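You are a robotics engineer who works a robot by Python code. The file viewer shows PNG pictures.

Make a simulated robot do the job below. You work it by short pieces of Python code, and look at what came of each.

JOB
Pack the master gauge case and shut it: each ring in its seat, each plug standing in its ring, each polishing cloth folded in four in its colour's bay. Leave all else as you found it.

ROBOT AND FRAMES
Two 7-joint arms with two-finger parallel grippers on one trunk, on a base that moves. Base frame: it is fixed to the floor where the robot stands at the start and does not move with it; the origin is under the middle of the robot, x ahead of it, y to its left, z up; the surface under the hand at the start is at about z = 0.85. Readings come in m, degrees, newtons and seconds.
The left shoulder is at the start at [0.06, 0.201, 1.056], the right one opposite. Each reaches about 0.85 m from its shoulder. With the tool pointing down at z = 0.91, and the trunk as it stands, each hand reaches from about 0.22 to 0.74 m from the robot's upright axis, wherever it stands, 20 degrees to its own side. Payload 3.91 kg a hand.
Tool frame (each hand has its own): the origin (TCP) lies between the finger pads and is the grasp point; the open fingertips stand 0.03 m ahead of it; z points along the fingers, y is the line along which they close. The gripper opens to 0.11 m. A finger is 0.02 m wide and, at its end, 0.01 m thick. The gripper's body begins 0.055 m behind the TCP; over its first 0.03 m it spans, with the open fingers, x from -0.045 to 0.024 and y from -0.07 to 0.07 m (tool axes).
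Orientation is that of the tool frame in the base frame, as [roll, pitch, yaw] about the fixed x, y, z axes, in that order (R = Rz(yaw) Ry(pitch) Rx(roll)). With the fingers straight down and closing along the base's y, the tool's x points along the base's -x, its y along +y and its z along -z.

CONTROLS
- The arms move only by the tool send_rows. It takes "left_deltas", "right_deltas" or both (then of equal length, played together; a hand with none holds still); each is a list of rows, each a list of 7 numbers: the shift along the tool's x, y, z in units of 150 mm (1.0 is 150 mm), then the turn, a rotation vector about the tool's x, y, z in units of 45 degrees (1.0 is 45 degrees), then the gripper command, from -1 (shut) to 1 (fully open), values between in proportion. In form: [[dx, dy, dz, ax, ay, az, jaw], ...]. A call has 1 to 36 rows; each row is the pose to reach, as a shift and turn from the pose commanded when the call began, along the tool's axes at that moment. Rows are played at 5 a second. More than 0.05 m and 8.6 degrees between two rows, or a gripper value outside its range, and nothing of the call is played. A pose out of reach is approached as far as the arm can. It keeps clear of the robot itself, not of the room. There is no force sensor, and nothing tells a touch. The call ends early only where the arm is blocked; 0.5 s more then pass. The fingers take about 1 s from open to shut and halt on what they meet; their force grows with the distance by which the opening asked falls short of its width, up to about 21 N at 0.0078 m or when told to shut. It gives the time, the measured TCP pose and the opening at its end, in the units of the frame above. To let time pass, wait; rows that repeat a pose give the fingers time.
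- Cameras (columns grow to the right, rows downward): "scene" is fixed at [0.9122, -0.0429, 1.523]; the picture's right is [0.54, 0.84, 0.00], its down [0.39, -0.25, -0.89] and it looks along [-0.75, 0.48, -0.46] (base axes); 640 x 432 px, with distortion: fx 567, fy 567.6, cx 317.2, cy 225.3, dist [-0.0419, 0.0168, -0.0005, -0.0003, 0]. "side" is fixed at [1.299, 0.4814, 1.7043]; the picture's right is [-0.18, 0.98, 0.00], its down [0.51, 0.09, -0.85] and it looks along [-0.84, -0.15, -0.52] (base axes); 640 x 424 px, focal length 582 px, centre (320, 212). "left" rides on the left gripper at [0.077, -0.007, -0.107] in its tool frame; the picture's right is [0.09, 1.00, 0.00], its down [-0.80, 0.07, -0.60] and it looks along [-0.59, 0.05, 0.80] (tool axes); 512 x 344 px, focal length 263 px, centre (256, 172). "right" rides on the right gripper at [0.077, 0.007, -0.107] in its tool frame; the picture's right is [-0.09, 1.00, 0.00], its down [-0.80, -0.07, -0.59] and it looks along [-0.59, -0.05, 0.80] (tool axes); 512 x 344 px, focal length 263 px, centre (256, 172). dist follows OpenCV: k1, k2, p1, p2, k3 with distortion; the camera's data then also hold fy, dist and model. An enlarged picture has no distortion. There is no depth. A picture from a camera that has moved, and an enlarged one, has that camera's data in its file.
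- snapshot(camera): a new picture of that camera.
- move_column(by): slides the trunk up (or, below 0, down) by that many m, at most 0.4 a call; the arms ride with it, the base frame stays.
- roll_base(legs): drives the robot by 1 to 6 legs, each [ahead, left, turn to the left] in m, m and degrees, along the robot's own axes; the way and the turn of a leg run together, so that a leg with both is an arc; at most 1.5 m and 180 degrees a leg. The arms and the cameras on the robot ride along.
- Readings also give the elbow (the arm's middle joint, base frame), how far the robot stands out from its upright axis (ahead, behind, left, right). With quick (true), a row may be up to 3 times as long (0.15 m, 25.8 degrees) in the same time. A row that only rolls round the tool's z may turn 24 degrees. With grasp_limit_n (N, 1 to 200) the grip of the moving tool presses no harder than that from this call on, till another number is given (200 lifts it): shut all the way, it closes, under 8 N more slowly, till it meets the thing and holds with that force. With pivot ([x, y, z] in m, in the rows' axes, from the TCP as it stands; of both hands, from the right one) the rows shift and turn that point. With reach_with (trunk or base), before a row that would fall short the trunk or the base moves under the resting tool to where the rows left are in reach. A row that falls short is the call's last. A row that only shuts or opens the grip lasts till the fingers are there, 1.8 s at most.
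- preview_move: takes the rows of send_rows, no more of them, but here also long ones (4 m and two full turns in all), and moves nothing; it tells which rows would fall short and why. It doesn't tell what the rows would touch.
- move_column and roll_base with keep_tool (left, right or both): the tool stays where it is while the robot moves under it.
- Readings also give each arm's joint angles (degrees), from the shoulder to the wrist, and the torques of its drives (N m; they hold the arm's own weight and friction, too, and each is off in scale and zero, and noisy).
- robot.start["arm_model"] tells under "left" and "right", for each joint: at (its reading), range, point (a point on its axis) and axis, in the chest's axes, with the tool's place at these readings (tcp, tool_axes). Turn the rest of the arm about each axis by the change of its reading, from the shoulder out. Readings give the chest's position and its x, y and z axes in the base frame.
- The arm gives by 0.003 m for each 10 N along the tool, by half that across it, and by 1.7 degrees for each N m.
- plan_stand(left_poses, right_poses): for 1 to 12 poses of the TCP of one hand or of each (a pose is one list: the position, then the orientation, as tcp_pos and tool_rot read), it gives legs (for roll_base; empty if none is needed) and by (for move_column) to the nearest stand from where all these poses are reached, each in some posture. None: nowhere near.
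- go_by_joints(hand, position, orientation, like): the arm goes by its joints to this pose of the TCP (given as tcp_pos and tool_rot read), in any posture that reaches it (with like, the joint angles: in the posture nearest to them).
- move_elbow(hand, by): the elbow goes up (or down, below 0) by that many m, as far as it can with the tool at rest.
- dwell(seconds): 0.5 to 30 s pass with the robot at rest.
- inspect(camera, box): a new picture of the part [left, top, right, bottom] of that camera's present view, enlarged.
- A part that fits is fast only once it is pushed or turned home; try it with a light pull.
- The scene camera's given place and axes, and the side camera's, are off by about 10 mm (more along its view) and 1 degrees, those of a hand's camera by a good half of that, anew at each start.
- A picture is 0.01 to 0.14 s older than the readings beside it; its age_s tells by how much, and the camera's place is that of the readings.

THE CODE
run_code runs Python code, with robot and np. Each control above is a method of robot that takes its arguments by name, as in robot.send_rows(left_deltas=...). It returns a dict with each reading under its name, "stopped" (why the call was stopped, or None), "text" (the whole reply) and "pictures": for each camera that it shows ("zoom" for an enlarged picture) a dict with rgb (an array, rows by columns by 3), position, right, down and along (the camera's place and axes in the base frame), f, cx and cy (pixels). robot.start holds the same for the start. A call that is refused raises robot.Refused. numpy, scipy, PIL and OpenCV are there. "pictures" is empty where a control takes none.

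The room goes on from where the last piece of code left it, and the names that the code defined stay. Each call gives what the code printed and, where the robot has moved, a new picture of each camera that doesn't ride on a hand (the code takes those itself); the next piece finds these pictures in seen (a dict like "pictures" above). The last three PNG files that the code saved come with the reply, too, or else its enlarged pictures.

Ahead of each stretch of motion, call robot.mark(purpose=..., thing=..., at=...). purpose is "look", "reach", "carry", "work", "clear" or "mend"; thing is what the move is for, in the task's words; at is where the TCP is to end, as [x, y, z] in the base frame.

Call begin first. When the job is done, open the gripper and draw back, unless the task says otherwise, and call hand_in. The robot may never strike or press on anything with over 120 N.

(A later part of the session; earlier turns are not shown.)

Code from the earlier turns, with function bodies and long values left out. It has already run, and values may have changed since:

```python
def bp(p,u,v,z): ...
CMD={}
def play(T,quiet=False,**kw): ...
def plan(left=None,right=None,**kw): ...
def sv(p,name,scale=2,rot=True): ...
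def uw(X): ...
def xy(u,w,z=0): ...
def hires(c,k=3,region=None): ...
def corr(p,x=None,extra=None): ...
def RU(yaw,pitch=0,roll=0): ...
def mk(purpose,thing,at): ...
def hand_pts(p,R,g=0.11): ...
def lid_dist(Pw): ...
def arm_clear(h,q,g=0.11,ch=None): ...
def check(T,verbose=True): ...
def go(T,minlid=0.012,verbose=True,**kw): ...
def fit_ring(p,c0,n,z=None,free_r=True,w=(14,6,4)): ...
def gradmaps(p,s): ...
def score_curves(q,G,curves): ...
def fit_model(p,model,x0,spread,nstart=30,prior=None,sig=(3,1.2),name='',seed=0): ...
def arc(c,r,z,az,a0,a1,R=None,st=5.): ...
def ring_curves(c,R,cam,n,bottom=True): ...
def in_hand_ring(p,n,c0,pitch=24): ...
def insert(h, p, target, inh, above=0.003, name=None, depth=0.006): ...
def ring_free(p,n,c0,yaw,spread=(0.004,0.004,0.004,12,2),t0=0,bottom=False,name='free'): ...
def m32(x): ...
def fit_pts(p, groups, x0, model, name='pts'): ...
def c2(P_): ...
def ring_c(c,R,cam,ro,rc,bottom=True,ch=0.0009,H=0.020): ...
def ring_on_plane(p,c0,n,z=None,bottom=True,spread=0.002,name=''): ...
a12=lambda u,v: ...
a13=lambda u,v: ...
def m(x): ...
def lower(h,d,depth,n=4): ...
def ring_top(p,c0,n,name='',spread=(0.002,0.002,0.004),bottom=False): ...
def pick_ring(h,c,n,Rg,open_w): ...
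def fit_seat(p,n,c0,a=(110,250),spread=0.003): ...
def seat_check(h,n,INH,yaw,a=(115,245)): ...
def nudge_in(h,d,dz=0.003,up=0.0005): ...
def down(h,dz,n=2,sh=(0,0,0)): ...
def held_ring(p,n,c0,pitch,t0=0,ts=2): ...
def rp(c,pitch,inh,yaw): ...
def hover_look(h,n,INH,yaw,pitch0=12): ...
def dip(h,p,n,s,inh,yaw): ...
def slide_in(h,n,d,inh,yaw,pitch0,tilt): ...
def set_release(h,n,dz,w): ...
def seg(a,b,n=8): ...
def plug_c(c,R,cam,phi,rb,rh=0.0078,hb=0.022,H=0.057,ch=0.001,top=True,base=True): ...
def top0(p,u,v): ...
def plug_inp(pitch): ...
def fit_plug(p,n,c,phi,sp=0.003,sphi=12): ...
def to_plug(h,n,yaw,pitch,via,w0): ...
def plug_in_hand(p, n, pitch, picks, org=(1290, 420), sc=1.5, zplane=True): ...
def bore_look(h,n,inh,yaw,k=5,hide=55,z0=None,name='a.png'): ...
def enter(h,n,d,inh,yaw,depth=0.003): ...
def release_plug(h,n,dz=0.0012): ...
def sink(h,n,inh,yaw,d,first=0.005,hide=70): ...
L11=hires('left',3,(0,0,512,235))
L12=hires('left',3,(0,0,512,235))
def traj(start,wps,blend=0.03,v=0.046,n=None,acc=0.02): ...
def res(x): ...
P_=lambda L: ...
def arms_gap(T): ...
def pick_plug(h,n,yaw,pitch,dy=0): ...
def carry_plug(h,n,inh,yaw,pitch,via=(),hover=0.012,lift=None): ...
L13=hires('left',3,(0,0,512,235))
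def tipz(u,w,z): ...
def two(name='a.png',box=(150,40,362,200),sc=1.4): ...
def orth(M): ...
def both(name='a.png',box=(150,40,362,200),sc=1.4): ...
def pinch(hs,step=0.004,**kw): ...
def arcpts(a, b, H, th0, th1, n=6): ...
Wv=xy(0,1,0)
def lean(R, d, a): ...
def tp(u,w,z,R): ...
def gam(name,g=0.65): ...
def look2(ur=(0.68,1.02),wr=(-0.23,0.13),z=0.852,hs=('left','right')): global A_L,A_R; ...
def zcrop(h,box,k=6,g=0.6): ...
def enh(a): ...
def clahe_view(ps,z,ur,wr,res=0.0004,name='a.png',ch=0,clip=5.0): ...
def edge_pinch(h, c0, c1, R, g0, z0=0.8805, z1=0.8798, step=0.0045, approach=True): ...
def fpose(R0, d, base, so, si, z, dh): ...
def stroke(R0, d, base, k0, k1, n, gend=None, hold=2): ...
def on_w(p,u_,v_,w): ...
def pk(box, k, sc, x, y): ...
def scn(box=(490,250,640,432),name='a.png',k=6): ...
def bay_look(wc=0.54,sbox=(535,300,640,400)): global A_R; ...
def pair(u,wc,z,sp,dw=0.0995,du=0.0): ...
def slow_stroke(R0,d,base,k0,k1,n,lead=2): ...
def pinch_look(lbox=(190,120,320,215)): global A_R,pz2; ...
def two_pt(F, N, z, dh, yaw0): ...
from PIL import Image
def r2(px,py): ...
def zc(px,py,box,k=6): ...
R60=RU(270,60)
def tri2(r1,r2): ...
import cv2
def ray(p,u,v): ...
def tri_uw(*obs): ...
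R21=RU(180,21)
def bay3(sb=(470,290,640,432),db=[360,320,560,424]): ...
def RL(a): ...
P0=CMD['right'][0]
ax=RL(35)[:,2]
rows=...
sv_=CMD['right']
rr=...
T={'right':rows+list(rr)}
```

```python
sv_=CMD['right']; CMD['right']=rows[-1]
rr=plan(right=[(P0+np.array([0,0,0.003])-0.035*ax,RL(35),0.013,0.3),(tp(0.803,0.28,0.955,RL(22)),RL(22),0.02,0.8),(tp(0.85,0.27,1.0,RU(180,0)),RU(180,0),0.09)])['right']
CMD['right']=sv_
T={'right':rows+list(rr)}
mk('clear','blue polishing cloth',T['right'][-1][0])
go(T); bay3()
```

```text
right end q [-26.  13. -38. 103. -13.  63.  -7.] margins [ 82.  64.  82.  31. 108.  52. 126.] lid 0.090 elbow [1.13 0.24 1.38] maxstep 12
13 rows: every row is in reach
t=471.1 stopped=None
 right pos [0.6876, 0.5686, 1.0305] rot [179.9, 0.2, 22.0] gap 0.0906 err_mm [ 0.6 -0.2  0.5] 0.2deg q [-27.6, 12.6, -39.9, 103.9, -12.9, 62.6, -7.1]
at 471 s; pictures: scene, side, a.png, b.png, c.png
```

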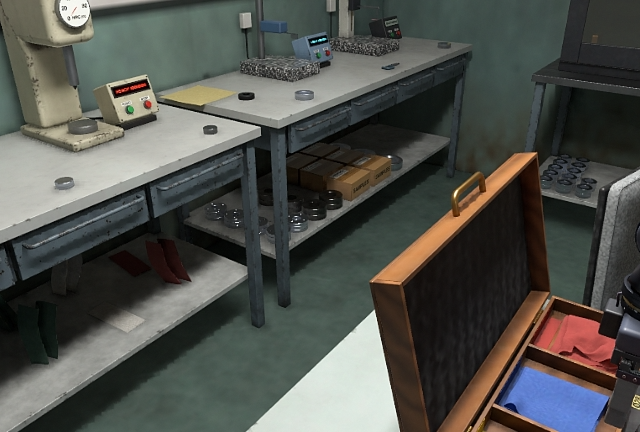

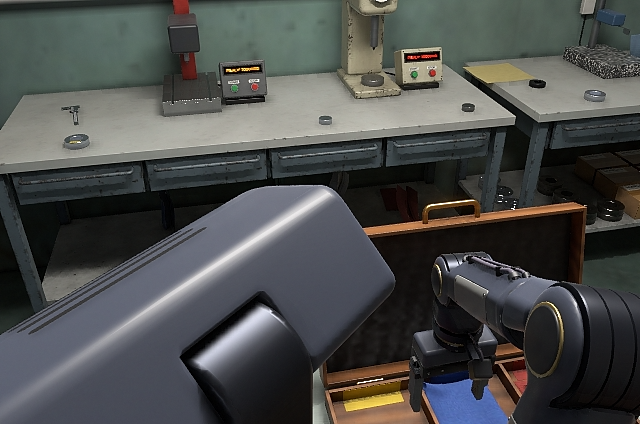

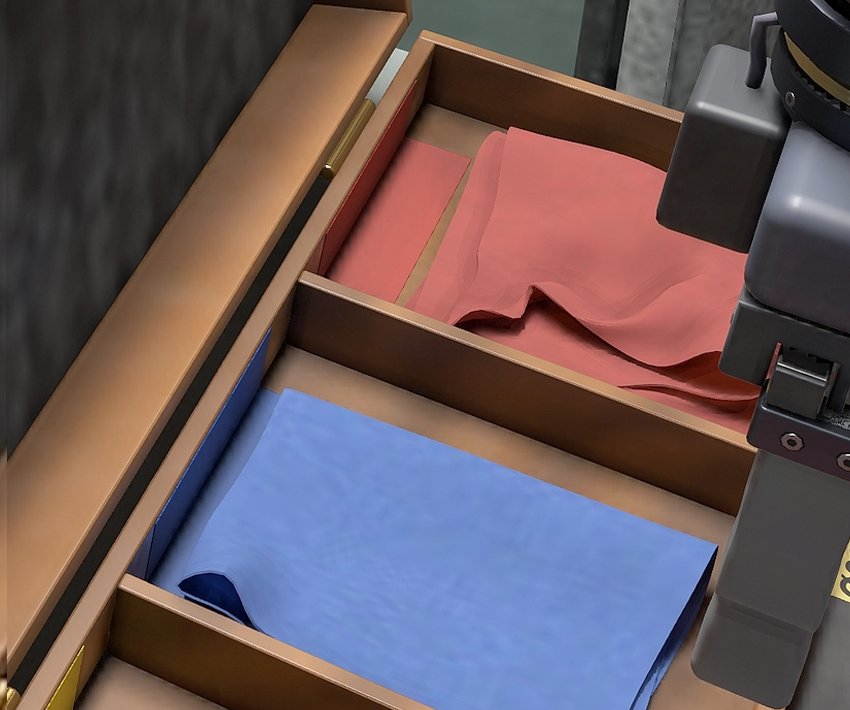

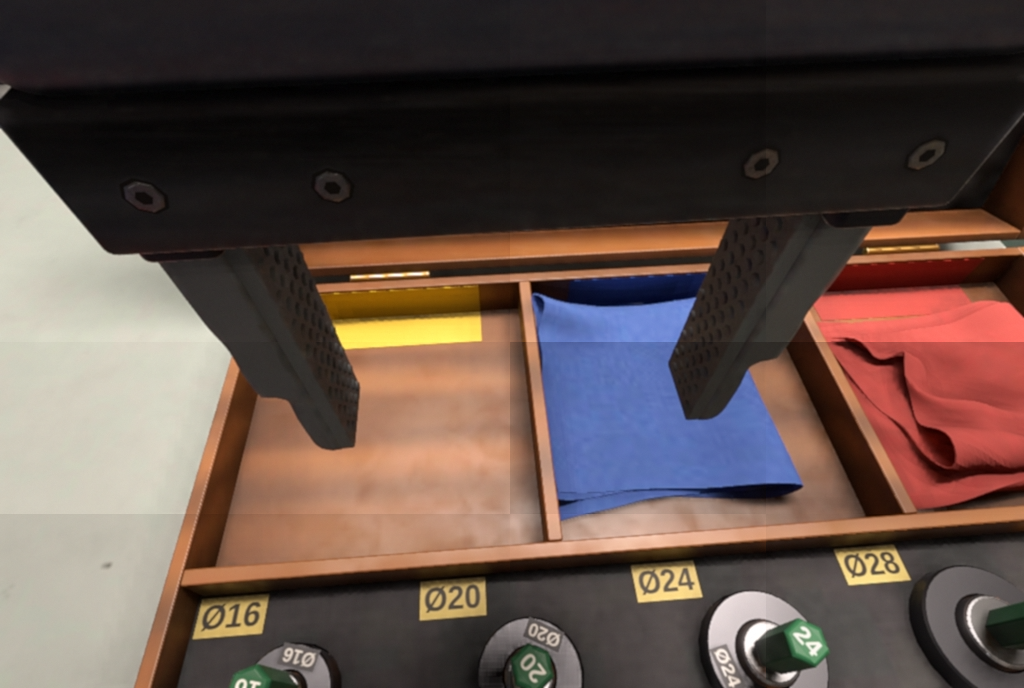

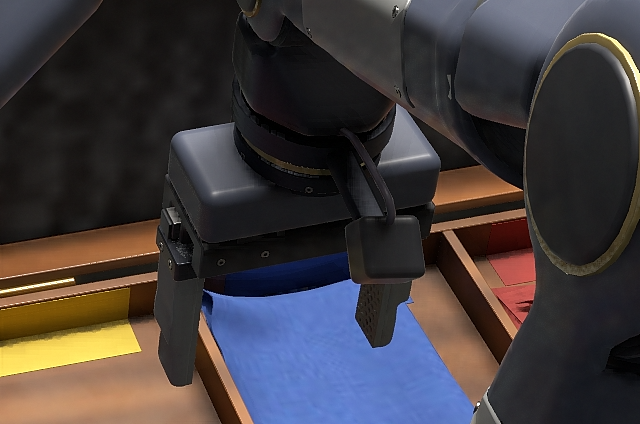

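```python
def ycrop(p,name,m=30,sc=None):
    a=p['rgb'].astype(int)
    msk=(a[...,0]>a[...,2]+50)&(a[...,1]>a[...,2]+35)&(a[...,1]>0.68*a[...,0])
    n,lab,st,_=cv2.connectedComponentsWithStats(msk.astype(np.uint8))
    k=1+np.argmax(st[1:,4]); x,y,w,h,_=st[k]
    x0,y0,x1,y1=max(0,x-m),max(0,y-m),min(a.shape[1],x+w+m),min(a.shape[0],y+h+m)
    c=p['rgb'][y0:y1,x0:x1][::-1,::-1]
    sc=sc or 900/max(c.shape[:2])
    Image.fromarray(cv2.resize(c,None,fx=sc,fy=sc,interpolation=cv2.INTER_CUBIC)).save(name)
    print(name,a.shape,(x0,y0,x1,y1),round(sc,3),'cam',np.round(uw(np.array(p['position'])),3),'along',np.round(uw(np.array(p['along'])),2))
    return (x1,y1,sc)
YC={}
for nm,p,f in (('L11',L11,'a.png'),('L12',L12,'b.png'),('L13',L13,'c.png')): YC[nm]=ycrop(p,f)
```

```text
a.png (1032, 1536, 3) (np.int32(1072), np.int32(465), np.int32(1363), np.int32(704)) 3.093 cam [ 1.018 -0.21   1.332] along [-0.54 -0.07 -0.84]
b.png (1032, 1536, 3) (np.int32(85), np.int32(269), np.int32(631), np.int32(715)) 1.648 cam [ 0.734 -0.568  1.055] along [ 0.05  0.04 -1.  ]
c.png (1032, 1536, 3) (np.int32(922), np.int32(325), np.int32(1199), np.int32(601)) 3.249 cam [ 0.896 -0.399  1.226] along [-0.58 -0.16 -0.8 ]
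at 471 s; pictures: a.png, b.png, c.png
```

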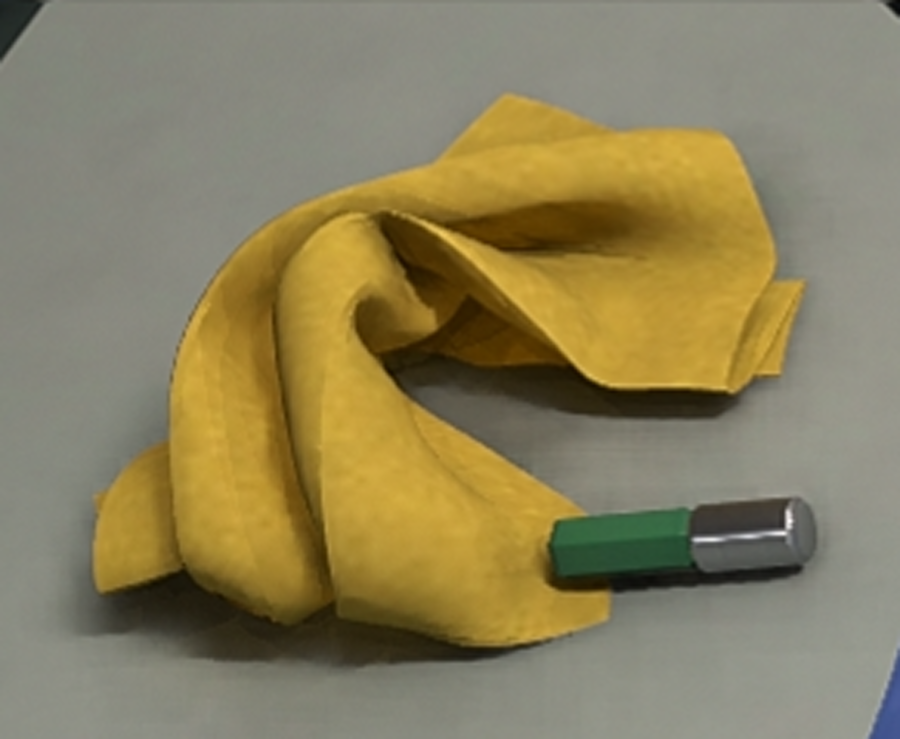

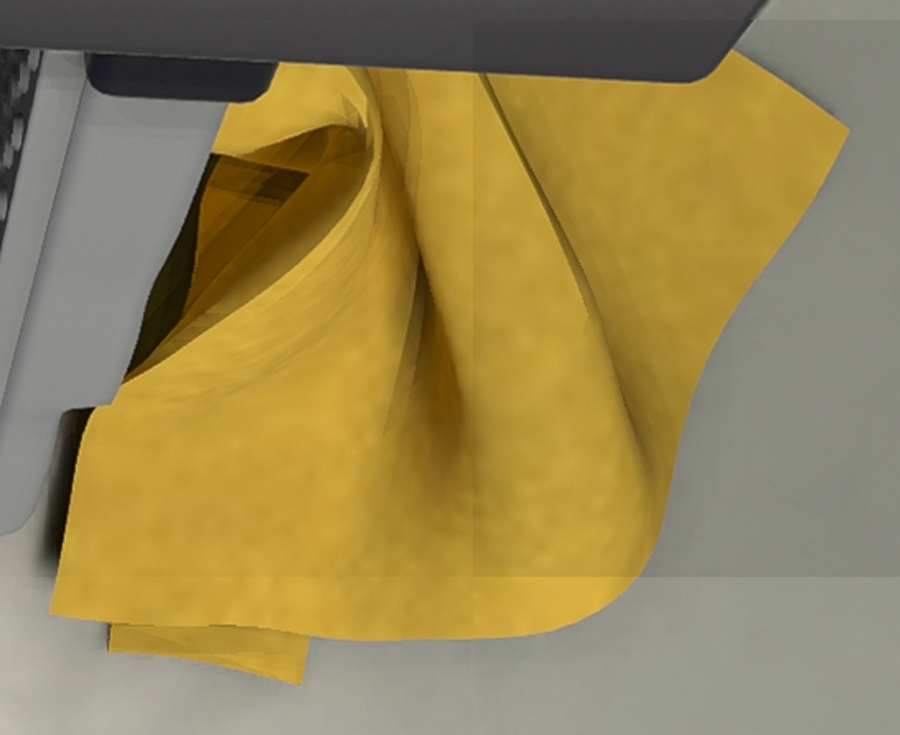

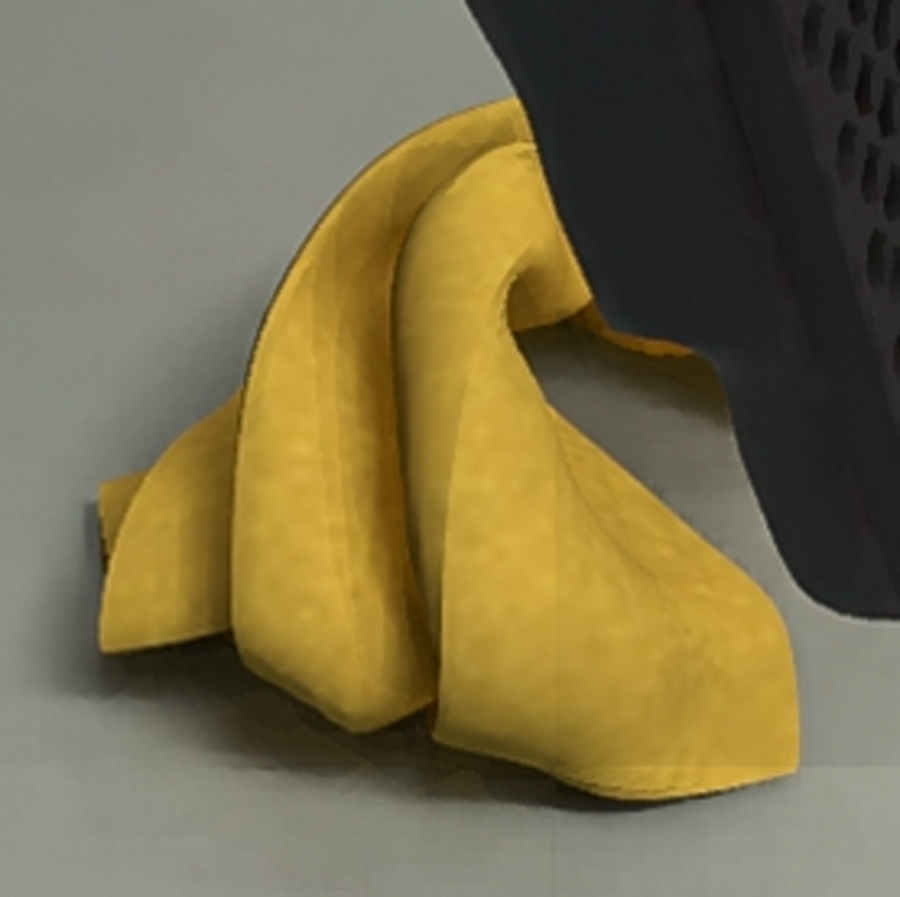

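```python
def yp(nm,px,py):
    x1,y1,sc=YC[nm]; return (globals()[nm],(x1-px/sc,y1-py/sc))
print(L11.get('cam'),L12.get('cam'),L13.get('cam'))
for nm,a,b in (('C1',(733,390),(50,612)),('edge',(600,385),(88,425)),('tab1',(803,282),(300,684)),('tab2',(781,375),(108,650)),('flat',(508,93),(848,130)),('round',(724,133),(640,570))):
    print(nm,tri_uw(yp('L11',*a),yp('L12',*b)))
for nm,a,b in (('n1',(608,620),(797,772)),('n2',(337,615),(435,738)),('n3',(100,592),(102,652)),('n4',(95,497),(98,482)),('n5',(288,624),(357,733))):
    print(nm,tri_uw(yp('L11',*a),yp('L13',*b)))
```

```text
left left left
C1 (array([ 0.6907, -0.5266,  0.8615]), [array([ 0.4, -0.6]), array([-1.6, -1.7])])
edge (array([ 0.6948, -0.5559,  0.8661]), [array([-0.8,  0.6]), array([1.9, 2.1])])
tab1 (array([ 0.6504, -0.5255,  0.8555]), [array([ 0.1, -0.3]), array([-0.7, -0.6])])
tab2 (array([ 0.6789, -0.5218,  0.8533]), [array([ 0.3, -0.5]), array([-1.3, -1.3])])
flat (array([ 0.5982, -0.6261,  0.8589]), [array([ 0.3, -0.8]), array([-3.3, -1.4])])
round (array([ 0.6133, -0.5564,  0.8669]), [array([ 0.3, -1. ]), array([-3.9, -2.2])])
n1 (array([ 0.7509, -0.538 ,  0.8502]), [array([-0.6,  0.6]), array([ 0.8, -0.7])])
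n2 (array([ 0.7675, -0.5866,  0.8695]), [array([-0.8,  0.5]), array([ 0.9, -0.6])])
n3 (array([ 0.7665, -0.6458,  0.8672]), [array([-0.8,  0.4]), array([ 0.9, -0.4])])
n4 (array([ 0.7322, -0.6747,  0.8528]), [array([-1. ,  0.5]), array([ 1.2, -0.7])])
n5 (array([ 0.7671, -0.6028,  0.8622]), [array([-0.8,  0.5]), array([ 0.9, -0.6])])
at 471 s; pictures: none, as the robot has not moved
```

```python
mk('reach','yellow polishing cloth',tp(0.745,-0.56,0.95,RU(180)))
T=plan(left=[(tp(0.78,-0.42,1.01,RU(135,20)),RU(135,20),0.07),(tp(0.745,-0.56,0.95,RU(180)),RU(180),0.05)])
go(T)
Y1=hires('left',3); sv(Y1,'a.png',0.7)
YC['Y1']=ycrop(Y1,'b.png',m=25)
```

```text
left end q [ 43.  36.  21.  63. -32.  75. -18.] margins [ 68.  82.  89.  56. 132.  40.  81.] lid 0.346 elbow [ 1.03 -0.46  1.26] maxstep 7
16 rows: every row is in reach
t=474.8 stopped=None
 left pos [0.9002, -0.2408, 0.9792] rot [-179.8, -0.1, 22.1] gap 0.0499 err_mm [-0.3 -0.7 -0.8] 0.2deg q [42.5, 35.8, 21.0, 64.0, -31.1, 74.8, -18.3]
b.png (1032, 1536, 3) (np.int32(620), np.int32(186), np.int32(959), np.int32(674)) 1.844 cam [ 0.822 -0.552  1.086] along [-0.59 -0.05 -0.81]
at 475 s; pictures: scene, side, a.png, b.png
```

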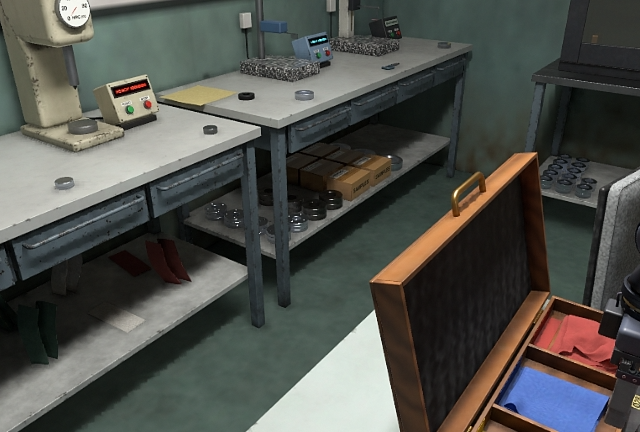

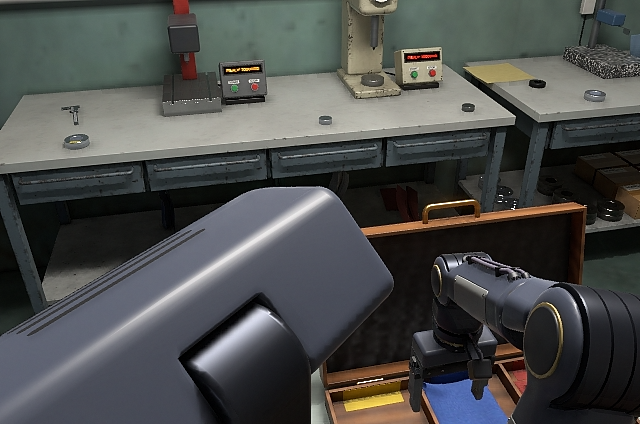

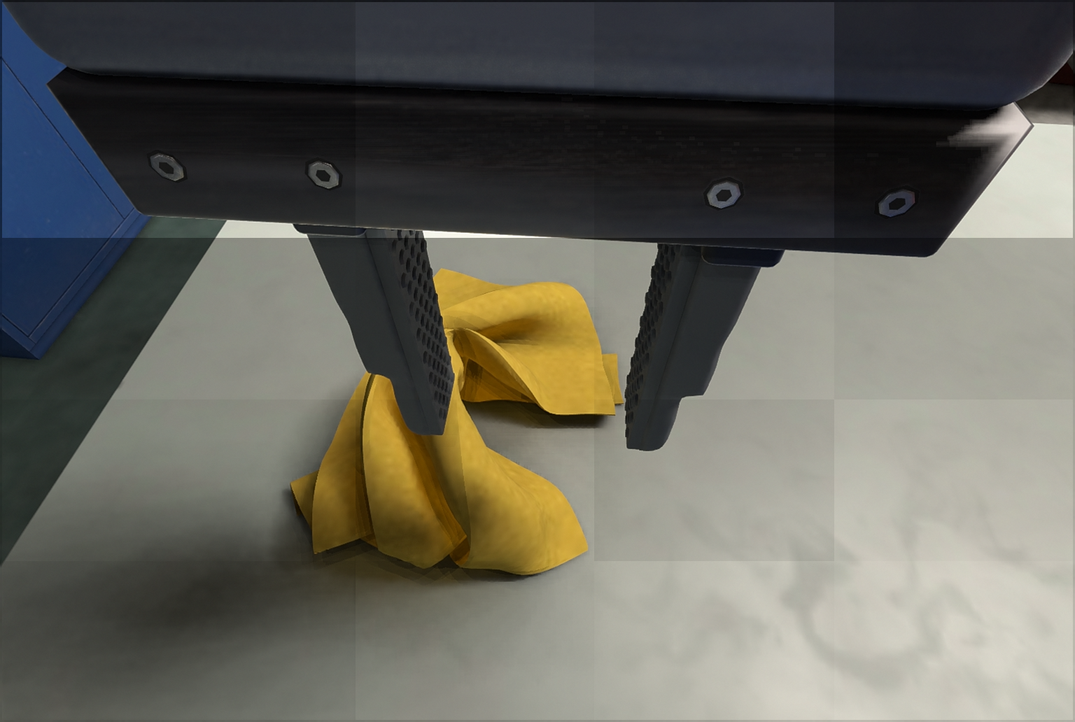

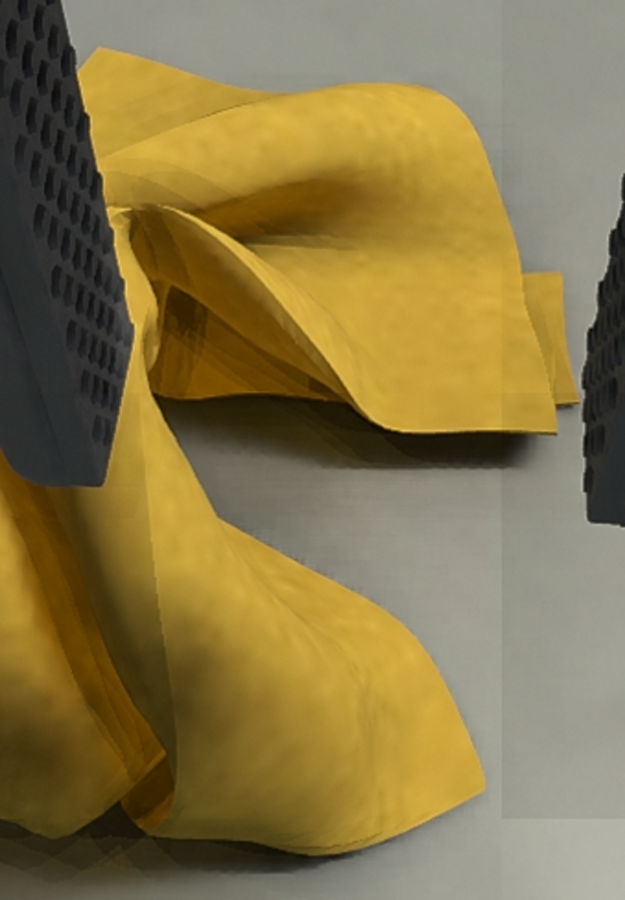

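```python
bY=(222,62,312,150)
pl,al=zcrop('left',bY,6,1.0); Image.fromarray(al).resize((al.shape[1]*2,al.shape[0]*2),Image.BICUBIC).save('a.png')
g=cv2.createCLAHE(4.0,(4,4)).apply(np.ascontiguousarray(al[...,0])); Image.fromarray(g).resize((al.shape[1]*2,al.shape[0]*2),Image.BICUBIC).save('b.png')
for nm,a,b in (('n1',(485,788),(797,772)),('bend',(412,628),(778,600)),('far',(217,517),(553,408)),('n2',(160,835),(435,738))):
    print(nm,tri_uw(yp('Y1',*a),yp('L13',*b)))
print('C1',tri_uw(yp('Y1',556,433),yp('L12',50,612),yp('L11',733,390)))
```

```text
n1 (array([ 0.7517, -0.5366,  0.8534]), [array([-0. ,  0.2]), array([ 0., -0.])])
bend (array([ 0.7271, -0.5498,  0.8584]), [array([-0.5,  3.4]), array([ 0.7, -1.8])])
far (array([ 0.7275, -0.5788,  0.8993]), [array([-2.3, 14.4]), array([ 2.6, -7.3])])
n2 (array([ 0.7694, -0.5832,  0.8755]), [array([-0.1,  0.3]), array([ 0.1, -0.1])])
C1 (array([ 0.6907, -0.5266,  0.8616]), [array([-0.1, -0.5]), array([-2. , -1.8]), array([ 0.4, -0.5])])
at 475 s; pictures: a.png, b.png
```

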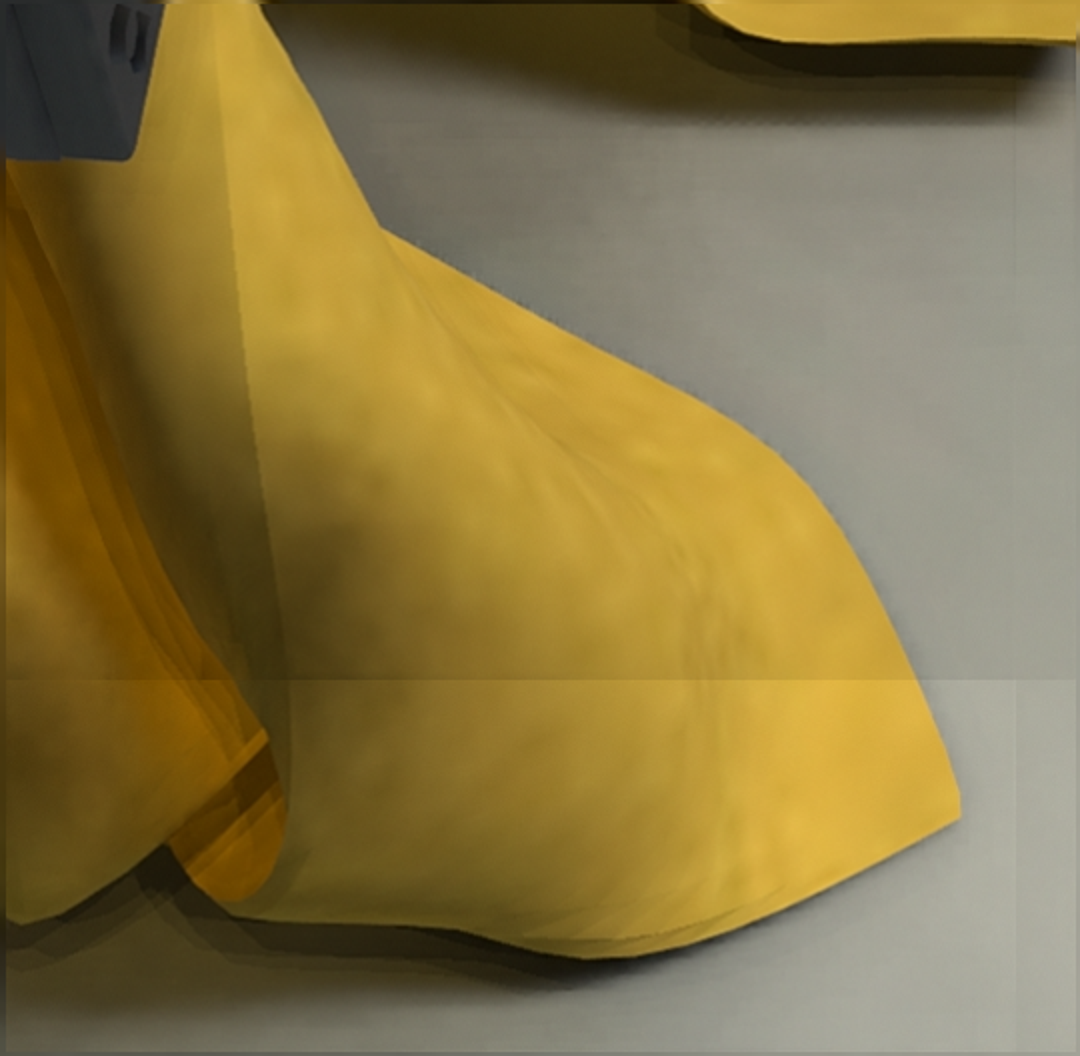

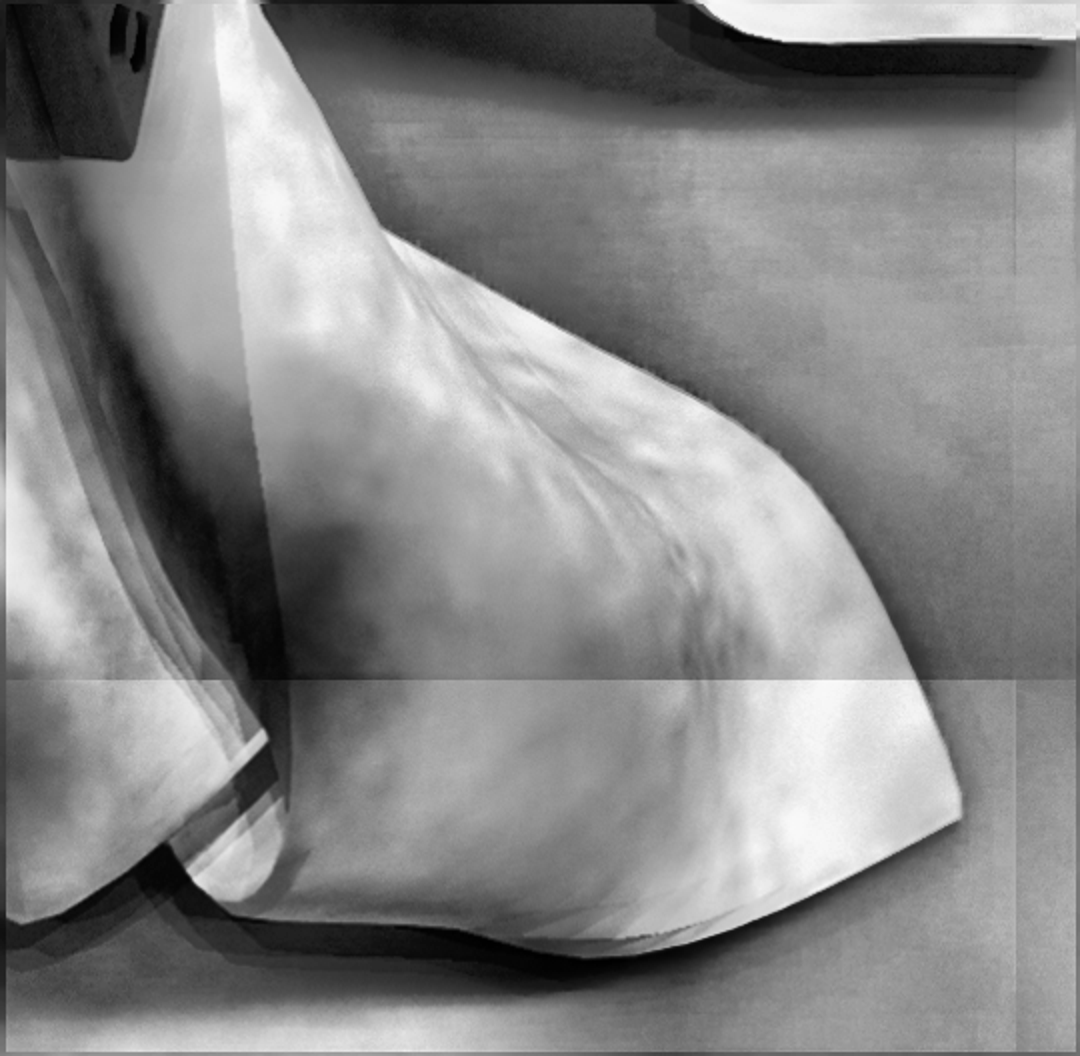

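```python
S_e=robot.snapshot(camera='left')['pictures']['left']; S_e['cam']='left'
q=corr(S_e)
for nm,(px,py),zs in (('nb',(265,738),(0.862,0.87)),('val1',(190,570),(0.86,0.87)),('val2',(100,390),(0.865,0.875)),('ridge0',(285,800),(0.875,)),('ridge1',(262,490),(0.875,0.885)),('ridge2',(230,200),(0.88,0.89)),('foot',(700,650),(0.853,)),('bend',(790,470),(0.853,)),('edge',(600,958),(0.853,0.857))):
    u_,v_=zc(px,py,bY,12)
    print(nm,[np.round(uw(bp(q,u_,v_,z)),4).tolist() for z in zs])
```

```text
nb [[0.7536, -0.5866, 0.862], [0.7562, -0.5853, 0.87]]
val1 [[0.741, -0.5945, 0.86], [0.7448, -0.5926, 0.87]]
val2 [[0.7296, -0.6028, 0.865], [0.734, -0.6004, 0.875]]
ridge0 [[0.7618, -0.5826, 0.875]]
ridge1 [[0.7405, -0.5876, 0.875], [0.7446, -0.5859, 0.885]]
ridge2 [[0.7207, -0.5928, 0.88], [0.7259, -0.5907, 0.89]]
foot [[0.7411, -0.5565, 0.853]]
bend [[0.7262, -0.5507, 0.853]]
edge [[0.7641, -0.5618, 0.853], [0.7652, -0.5616, 0.857]]
at 475 s; pictures: none, as the robot has not moved
```

```python
R192=RU(192)
mk('reach','yellow polishing cloth',tp(0.749,-0.579,0.86,R192))
T=plan(left=[(tp(0.748,-0.578,0.90,R192),R192,0.037,0.8),(tp(0.749,-0.579,0.860,R192),R192,0.037,0.35)])
go(T,verbose=False)
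bY=(200,95,320,195)
pl,al=zcrop('left',bY,6,0.8); Image.fromarray(al).save('a.png')
```

```text
t=476.3 stopped=None
 left pos [0.9126, -0.2544, 0.889] rot [-179.9, -0.2, 33.9] gap 0.0365 err_mm [ 1.2  1.9 -1. ] 0.2deg q [44.5, 42.8, 16.2, 66.2, -30.9, 63.9, -8.4]
at 476 s; pictures: scene, side, a.png
```

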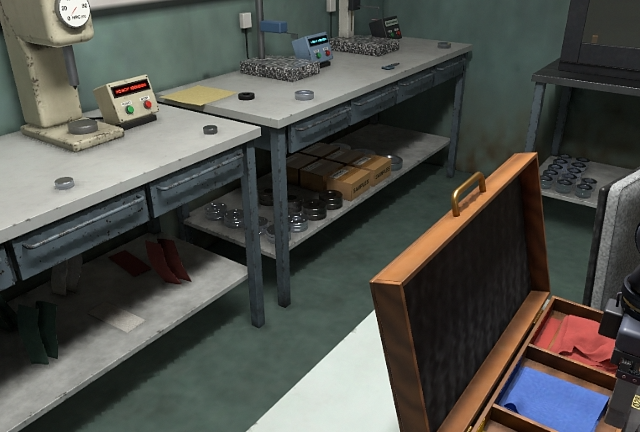

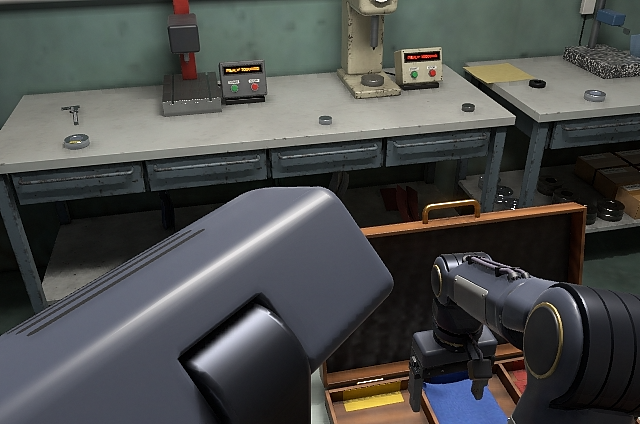

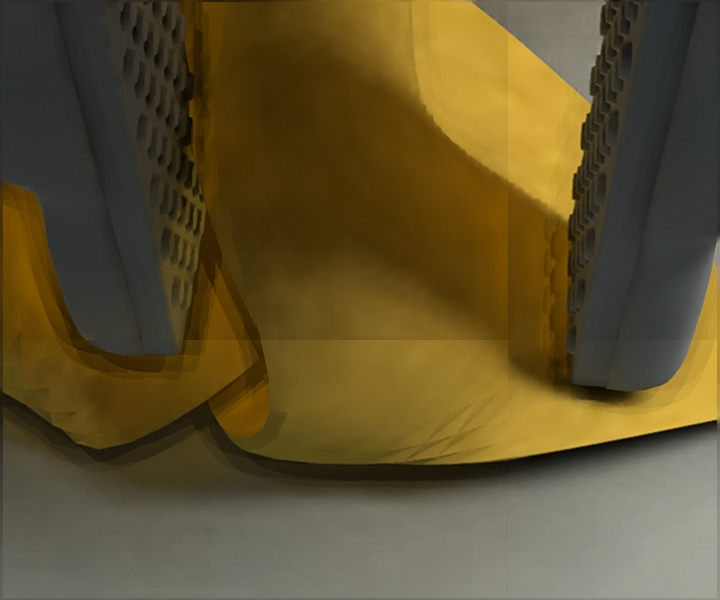

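```python
P0=CMD['left'][0]
T={'left':[(P0+np.array([0,0,0.0005])*k,R192,g) for k,g in zip((1,0,1,0,1),(0.026,0.017,0.009,0.002,0.0))]}
T={'left':[(tp(0.749,-0.579-0.001*k,0.860,R192),R192,g) for k,g in zip((1,2,3,4,4),(0.026,0.017,0.008,0.0,0.0))]}
play(T)
pl,al=zcrop('left',(180,80,340,200),5,0.8); Image.fromarray(al).save('a.png')
```

```text
t=478.0 stopped=None
 left pos [0.914, -0.2587, 0.8908] rot [179.9, 0.1, 33.8] gap 0.0027 err_mm [1.1 1.3 0.8] 0.2deg q [44.9, 43.0, 16.2, 65.6, -30.8, 63.9, -9.0]
at 478 s; pictures: scene, side, a.png
```

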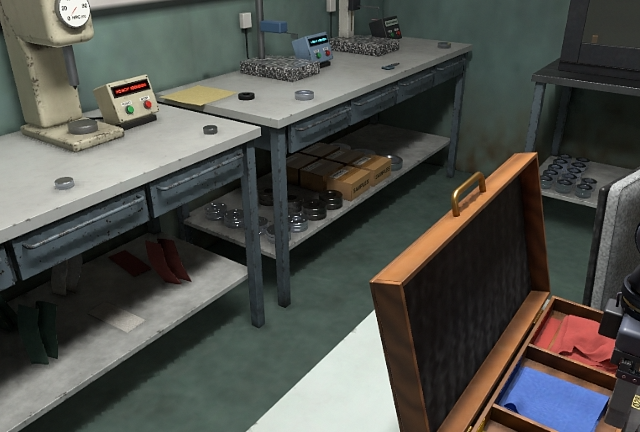

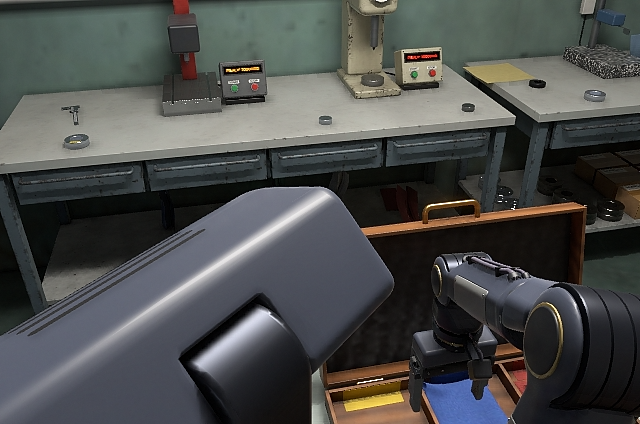

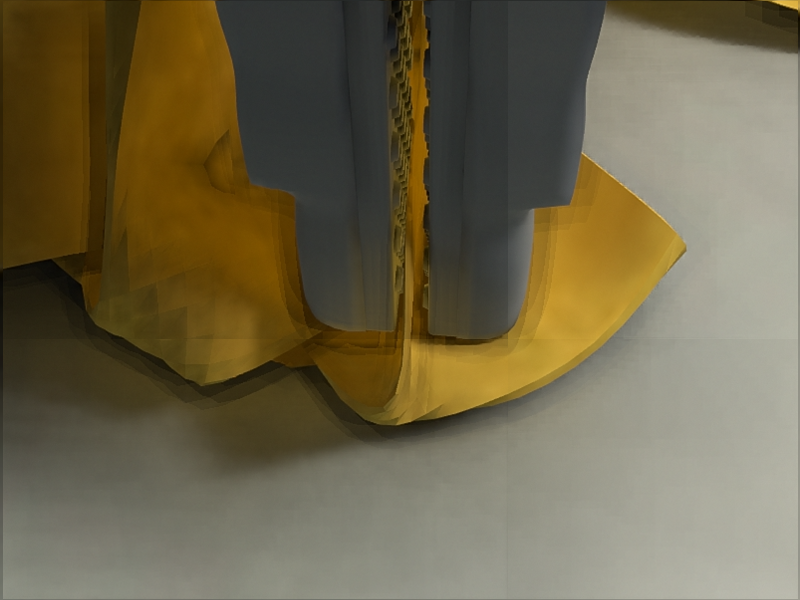

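```python
Rl=RU(165,50)
T=plan(left=[(tp(0.745,-0.58,0.98,RU(190,8)),RU(190,8),0.0,0.7),(tp(0.755,-0.50,1.17,RU(182,32)),RU(182,32),0.0),(tp(0.78,-0.17,1.30,Rl),Rl,0.0)],
       right=[(tp(0.82,0.19,1.04,RU(225,25)),RU(225,25),0.09),(tp(0.79,0.10,1.06,R60),R60,0.09)])
print(arms_gap(T)); check(T)
```

```text
0.27284342942939793
left end q [ 44. -16.  61.  91.  -6.  53.   1.] margins [ 77.  68.  86.  60. 134.  48. 149.] lid 0.357 elbow [ 1.25 -0.3   1.38] maxstep 6
right end q [  -5.   26.  -23.   94.   48.   83. -124.] margins [101.  87. 108.  42. 116.  32.  48.] lid 0.095 elbow [1.05 0.25 1.35] maxstep 11
18 rows: every row is in reach
at 478 s; pictures: scene, side
```

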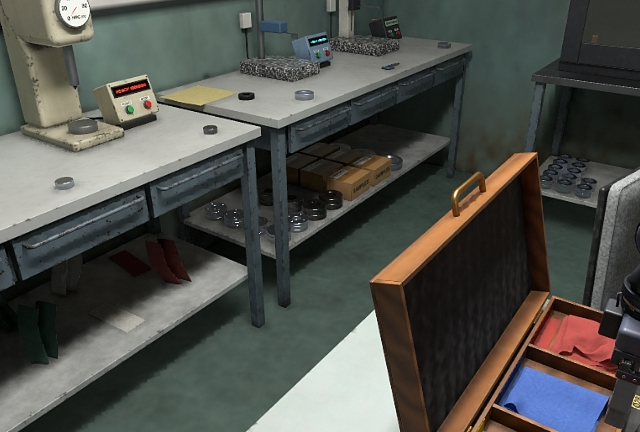

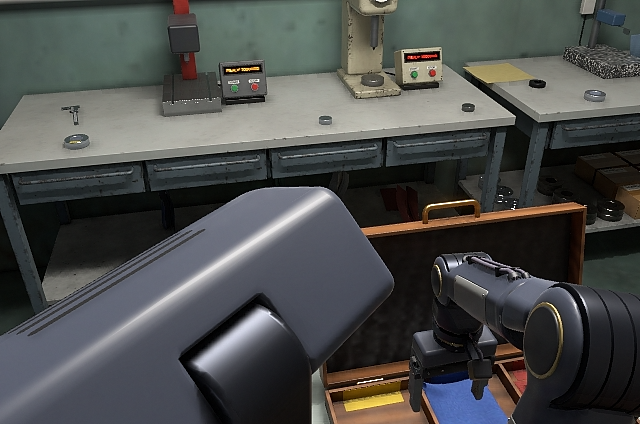

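```python
mk('carry','yellow polishing cloth',tp(0.78,-0.17,1.30,Rl))
go(T,verbose=False)
pl=hires('left',2); pr=hires('right',3)
sv(pl,'a.png',1); sv(pr,'b.png',0.8)
```

```text
t=482.8 stopped=None
 left pos [0.8109, 0.1375, 1.3196] rot [-179.5, 49.8, 7.6] gap 0.0021 err_mm [1.2 0.1 0.3] 0.4deg q [44.7, -16.1, 61.5, 90.3, -5.9, 53.0, 1.1]
 right pos [0.6859, 0.4129, 1.0746] rot [179.7, 60.0, 111.6] gap 0.0906 err_mm [ 0.6  0.2 -0.4] 0.2deg q [-4.5, 25.6, -22.9, 93.8, 47.5, 82.7, -123.6]
at 483 s; pictures: scene, side, a.png, b.png
```

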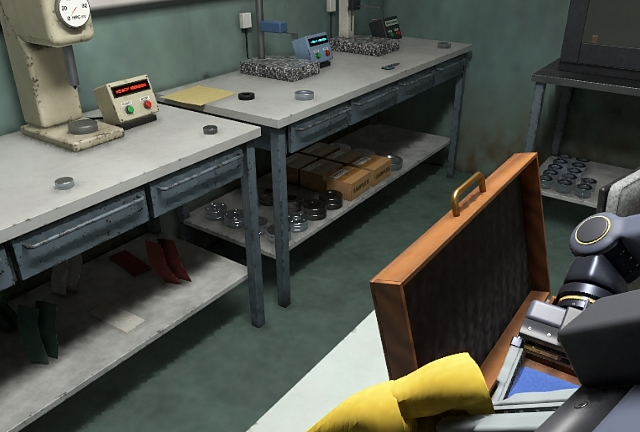

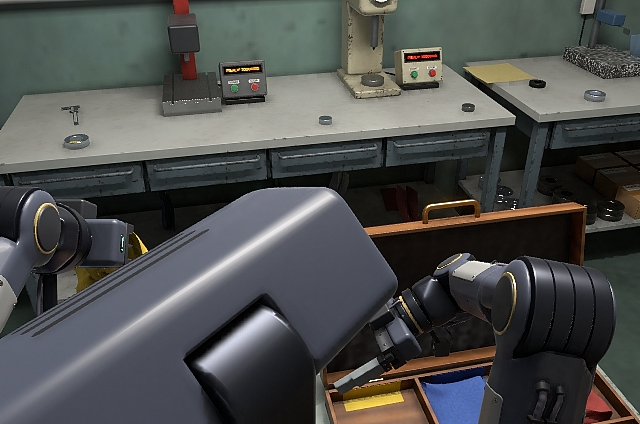

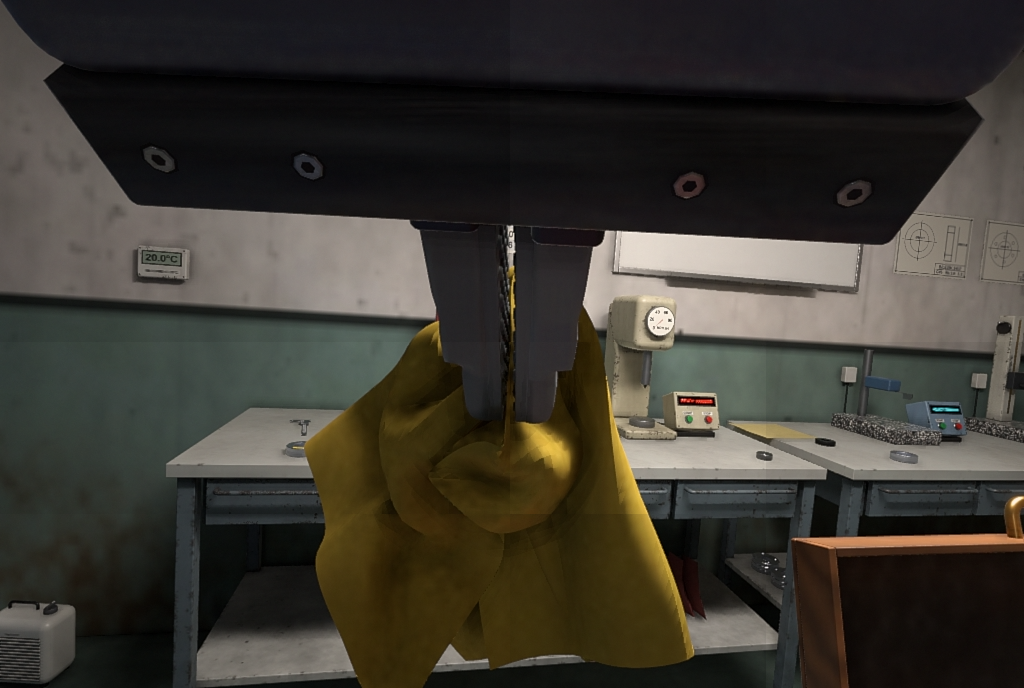

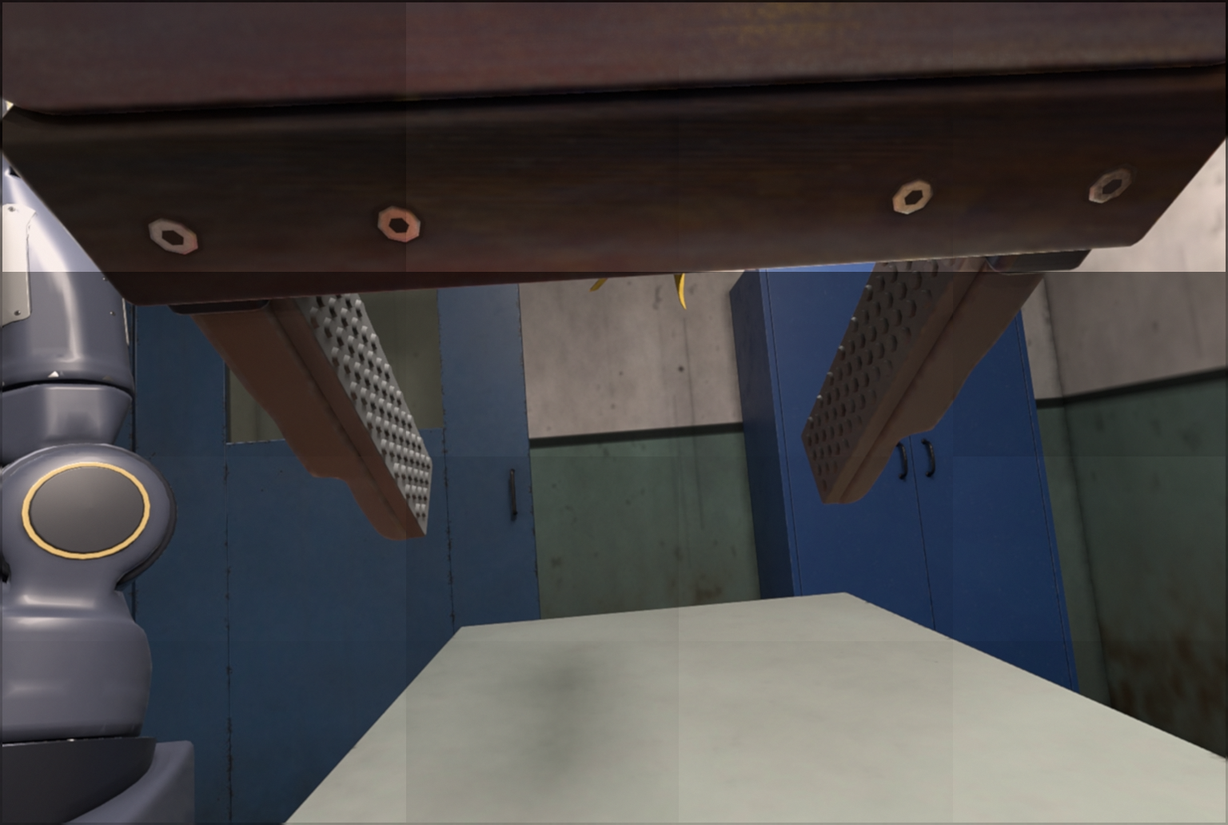

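```python
bY=(150,0,375,205)
pl,al=zcrop('left',bY,5,0.55); Image.fromarray(al).save('a.png')
scn((290,330,540,432),'b.png',5)
z=robot.inspect(camera='side',box=[50,190,190,310])['pictures']['zoom']; Image.fromarray(z['rgb']).save('c.png')
```

```text
at 483 s; pictures: a.png, b.png, c.png
```

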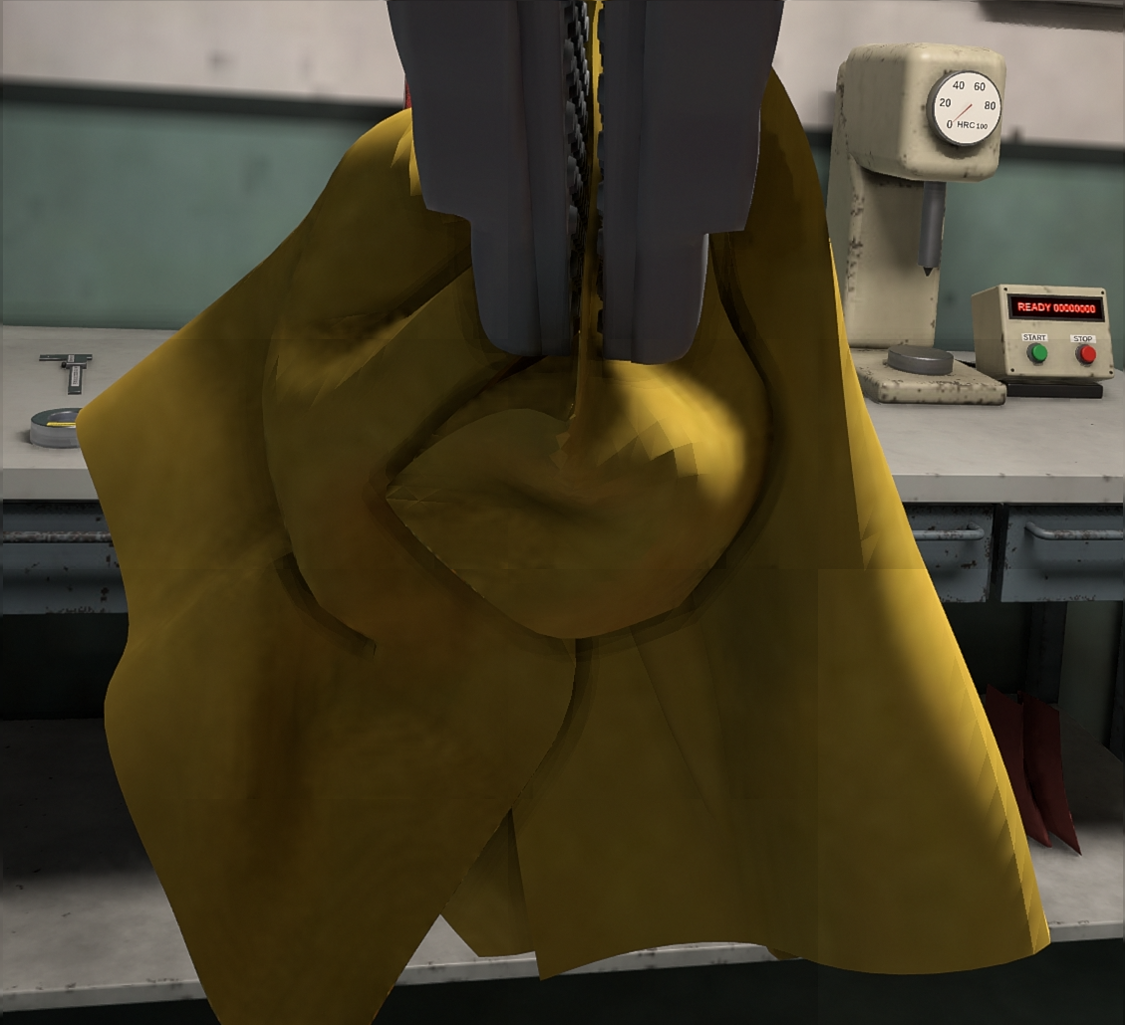

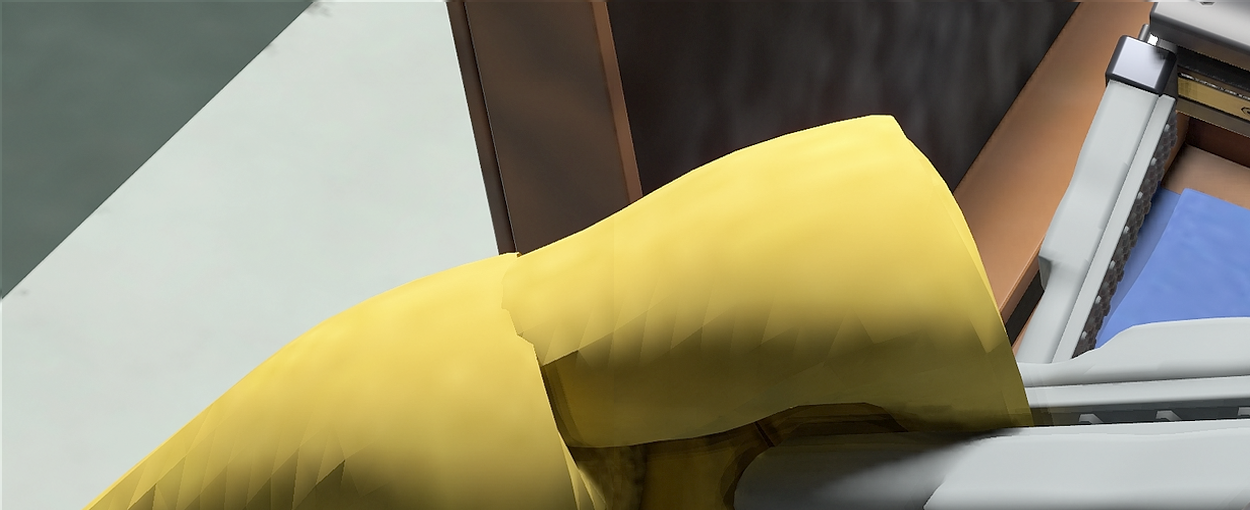

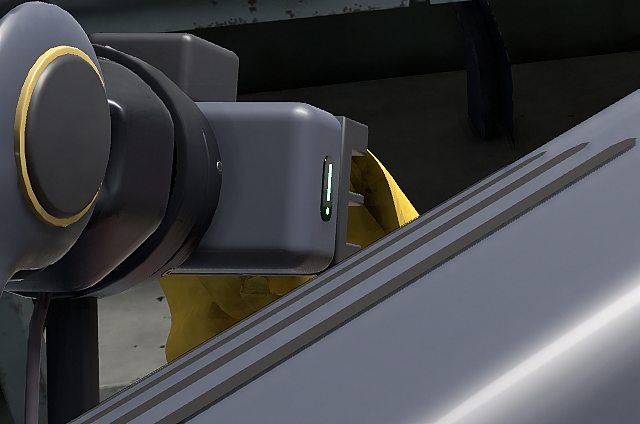

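```python
def rowl(u,z,p): 
    R=RU(165,p); return (tp(u,-0.17,z,R),R,0.0)
up=rowl(0.765,1.345,60); dn=rowl(0.795,1.225,40)
T={'left':[up,up,dn,up,dn,up,dn,dn,rowl(0.78,1.27,45),rowl(0.78,1.28,45)]}
try:
    check(T)
except Exception as e: print('ERR',e)
```

```text
left end q [ 50. -13.  68.  90.  -9.  56.   3.] margins [ 79.  67.  79.  54. 155.  59. 169.] lid 0.342 elbow [ 1.23 -0.31  1.38] maxstep 9
10 rows: every row is in reach
at 483 s; pictures: scene, side
```

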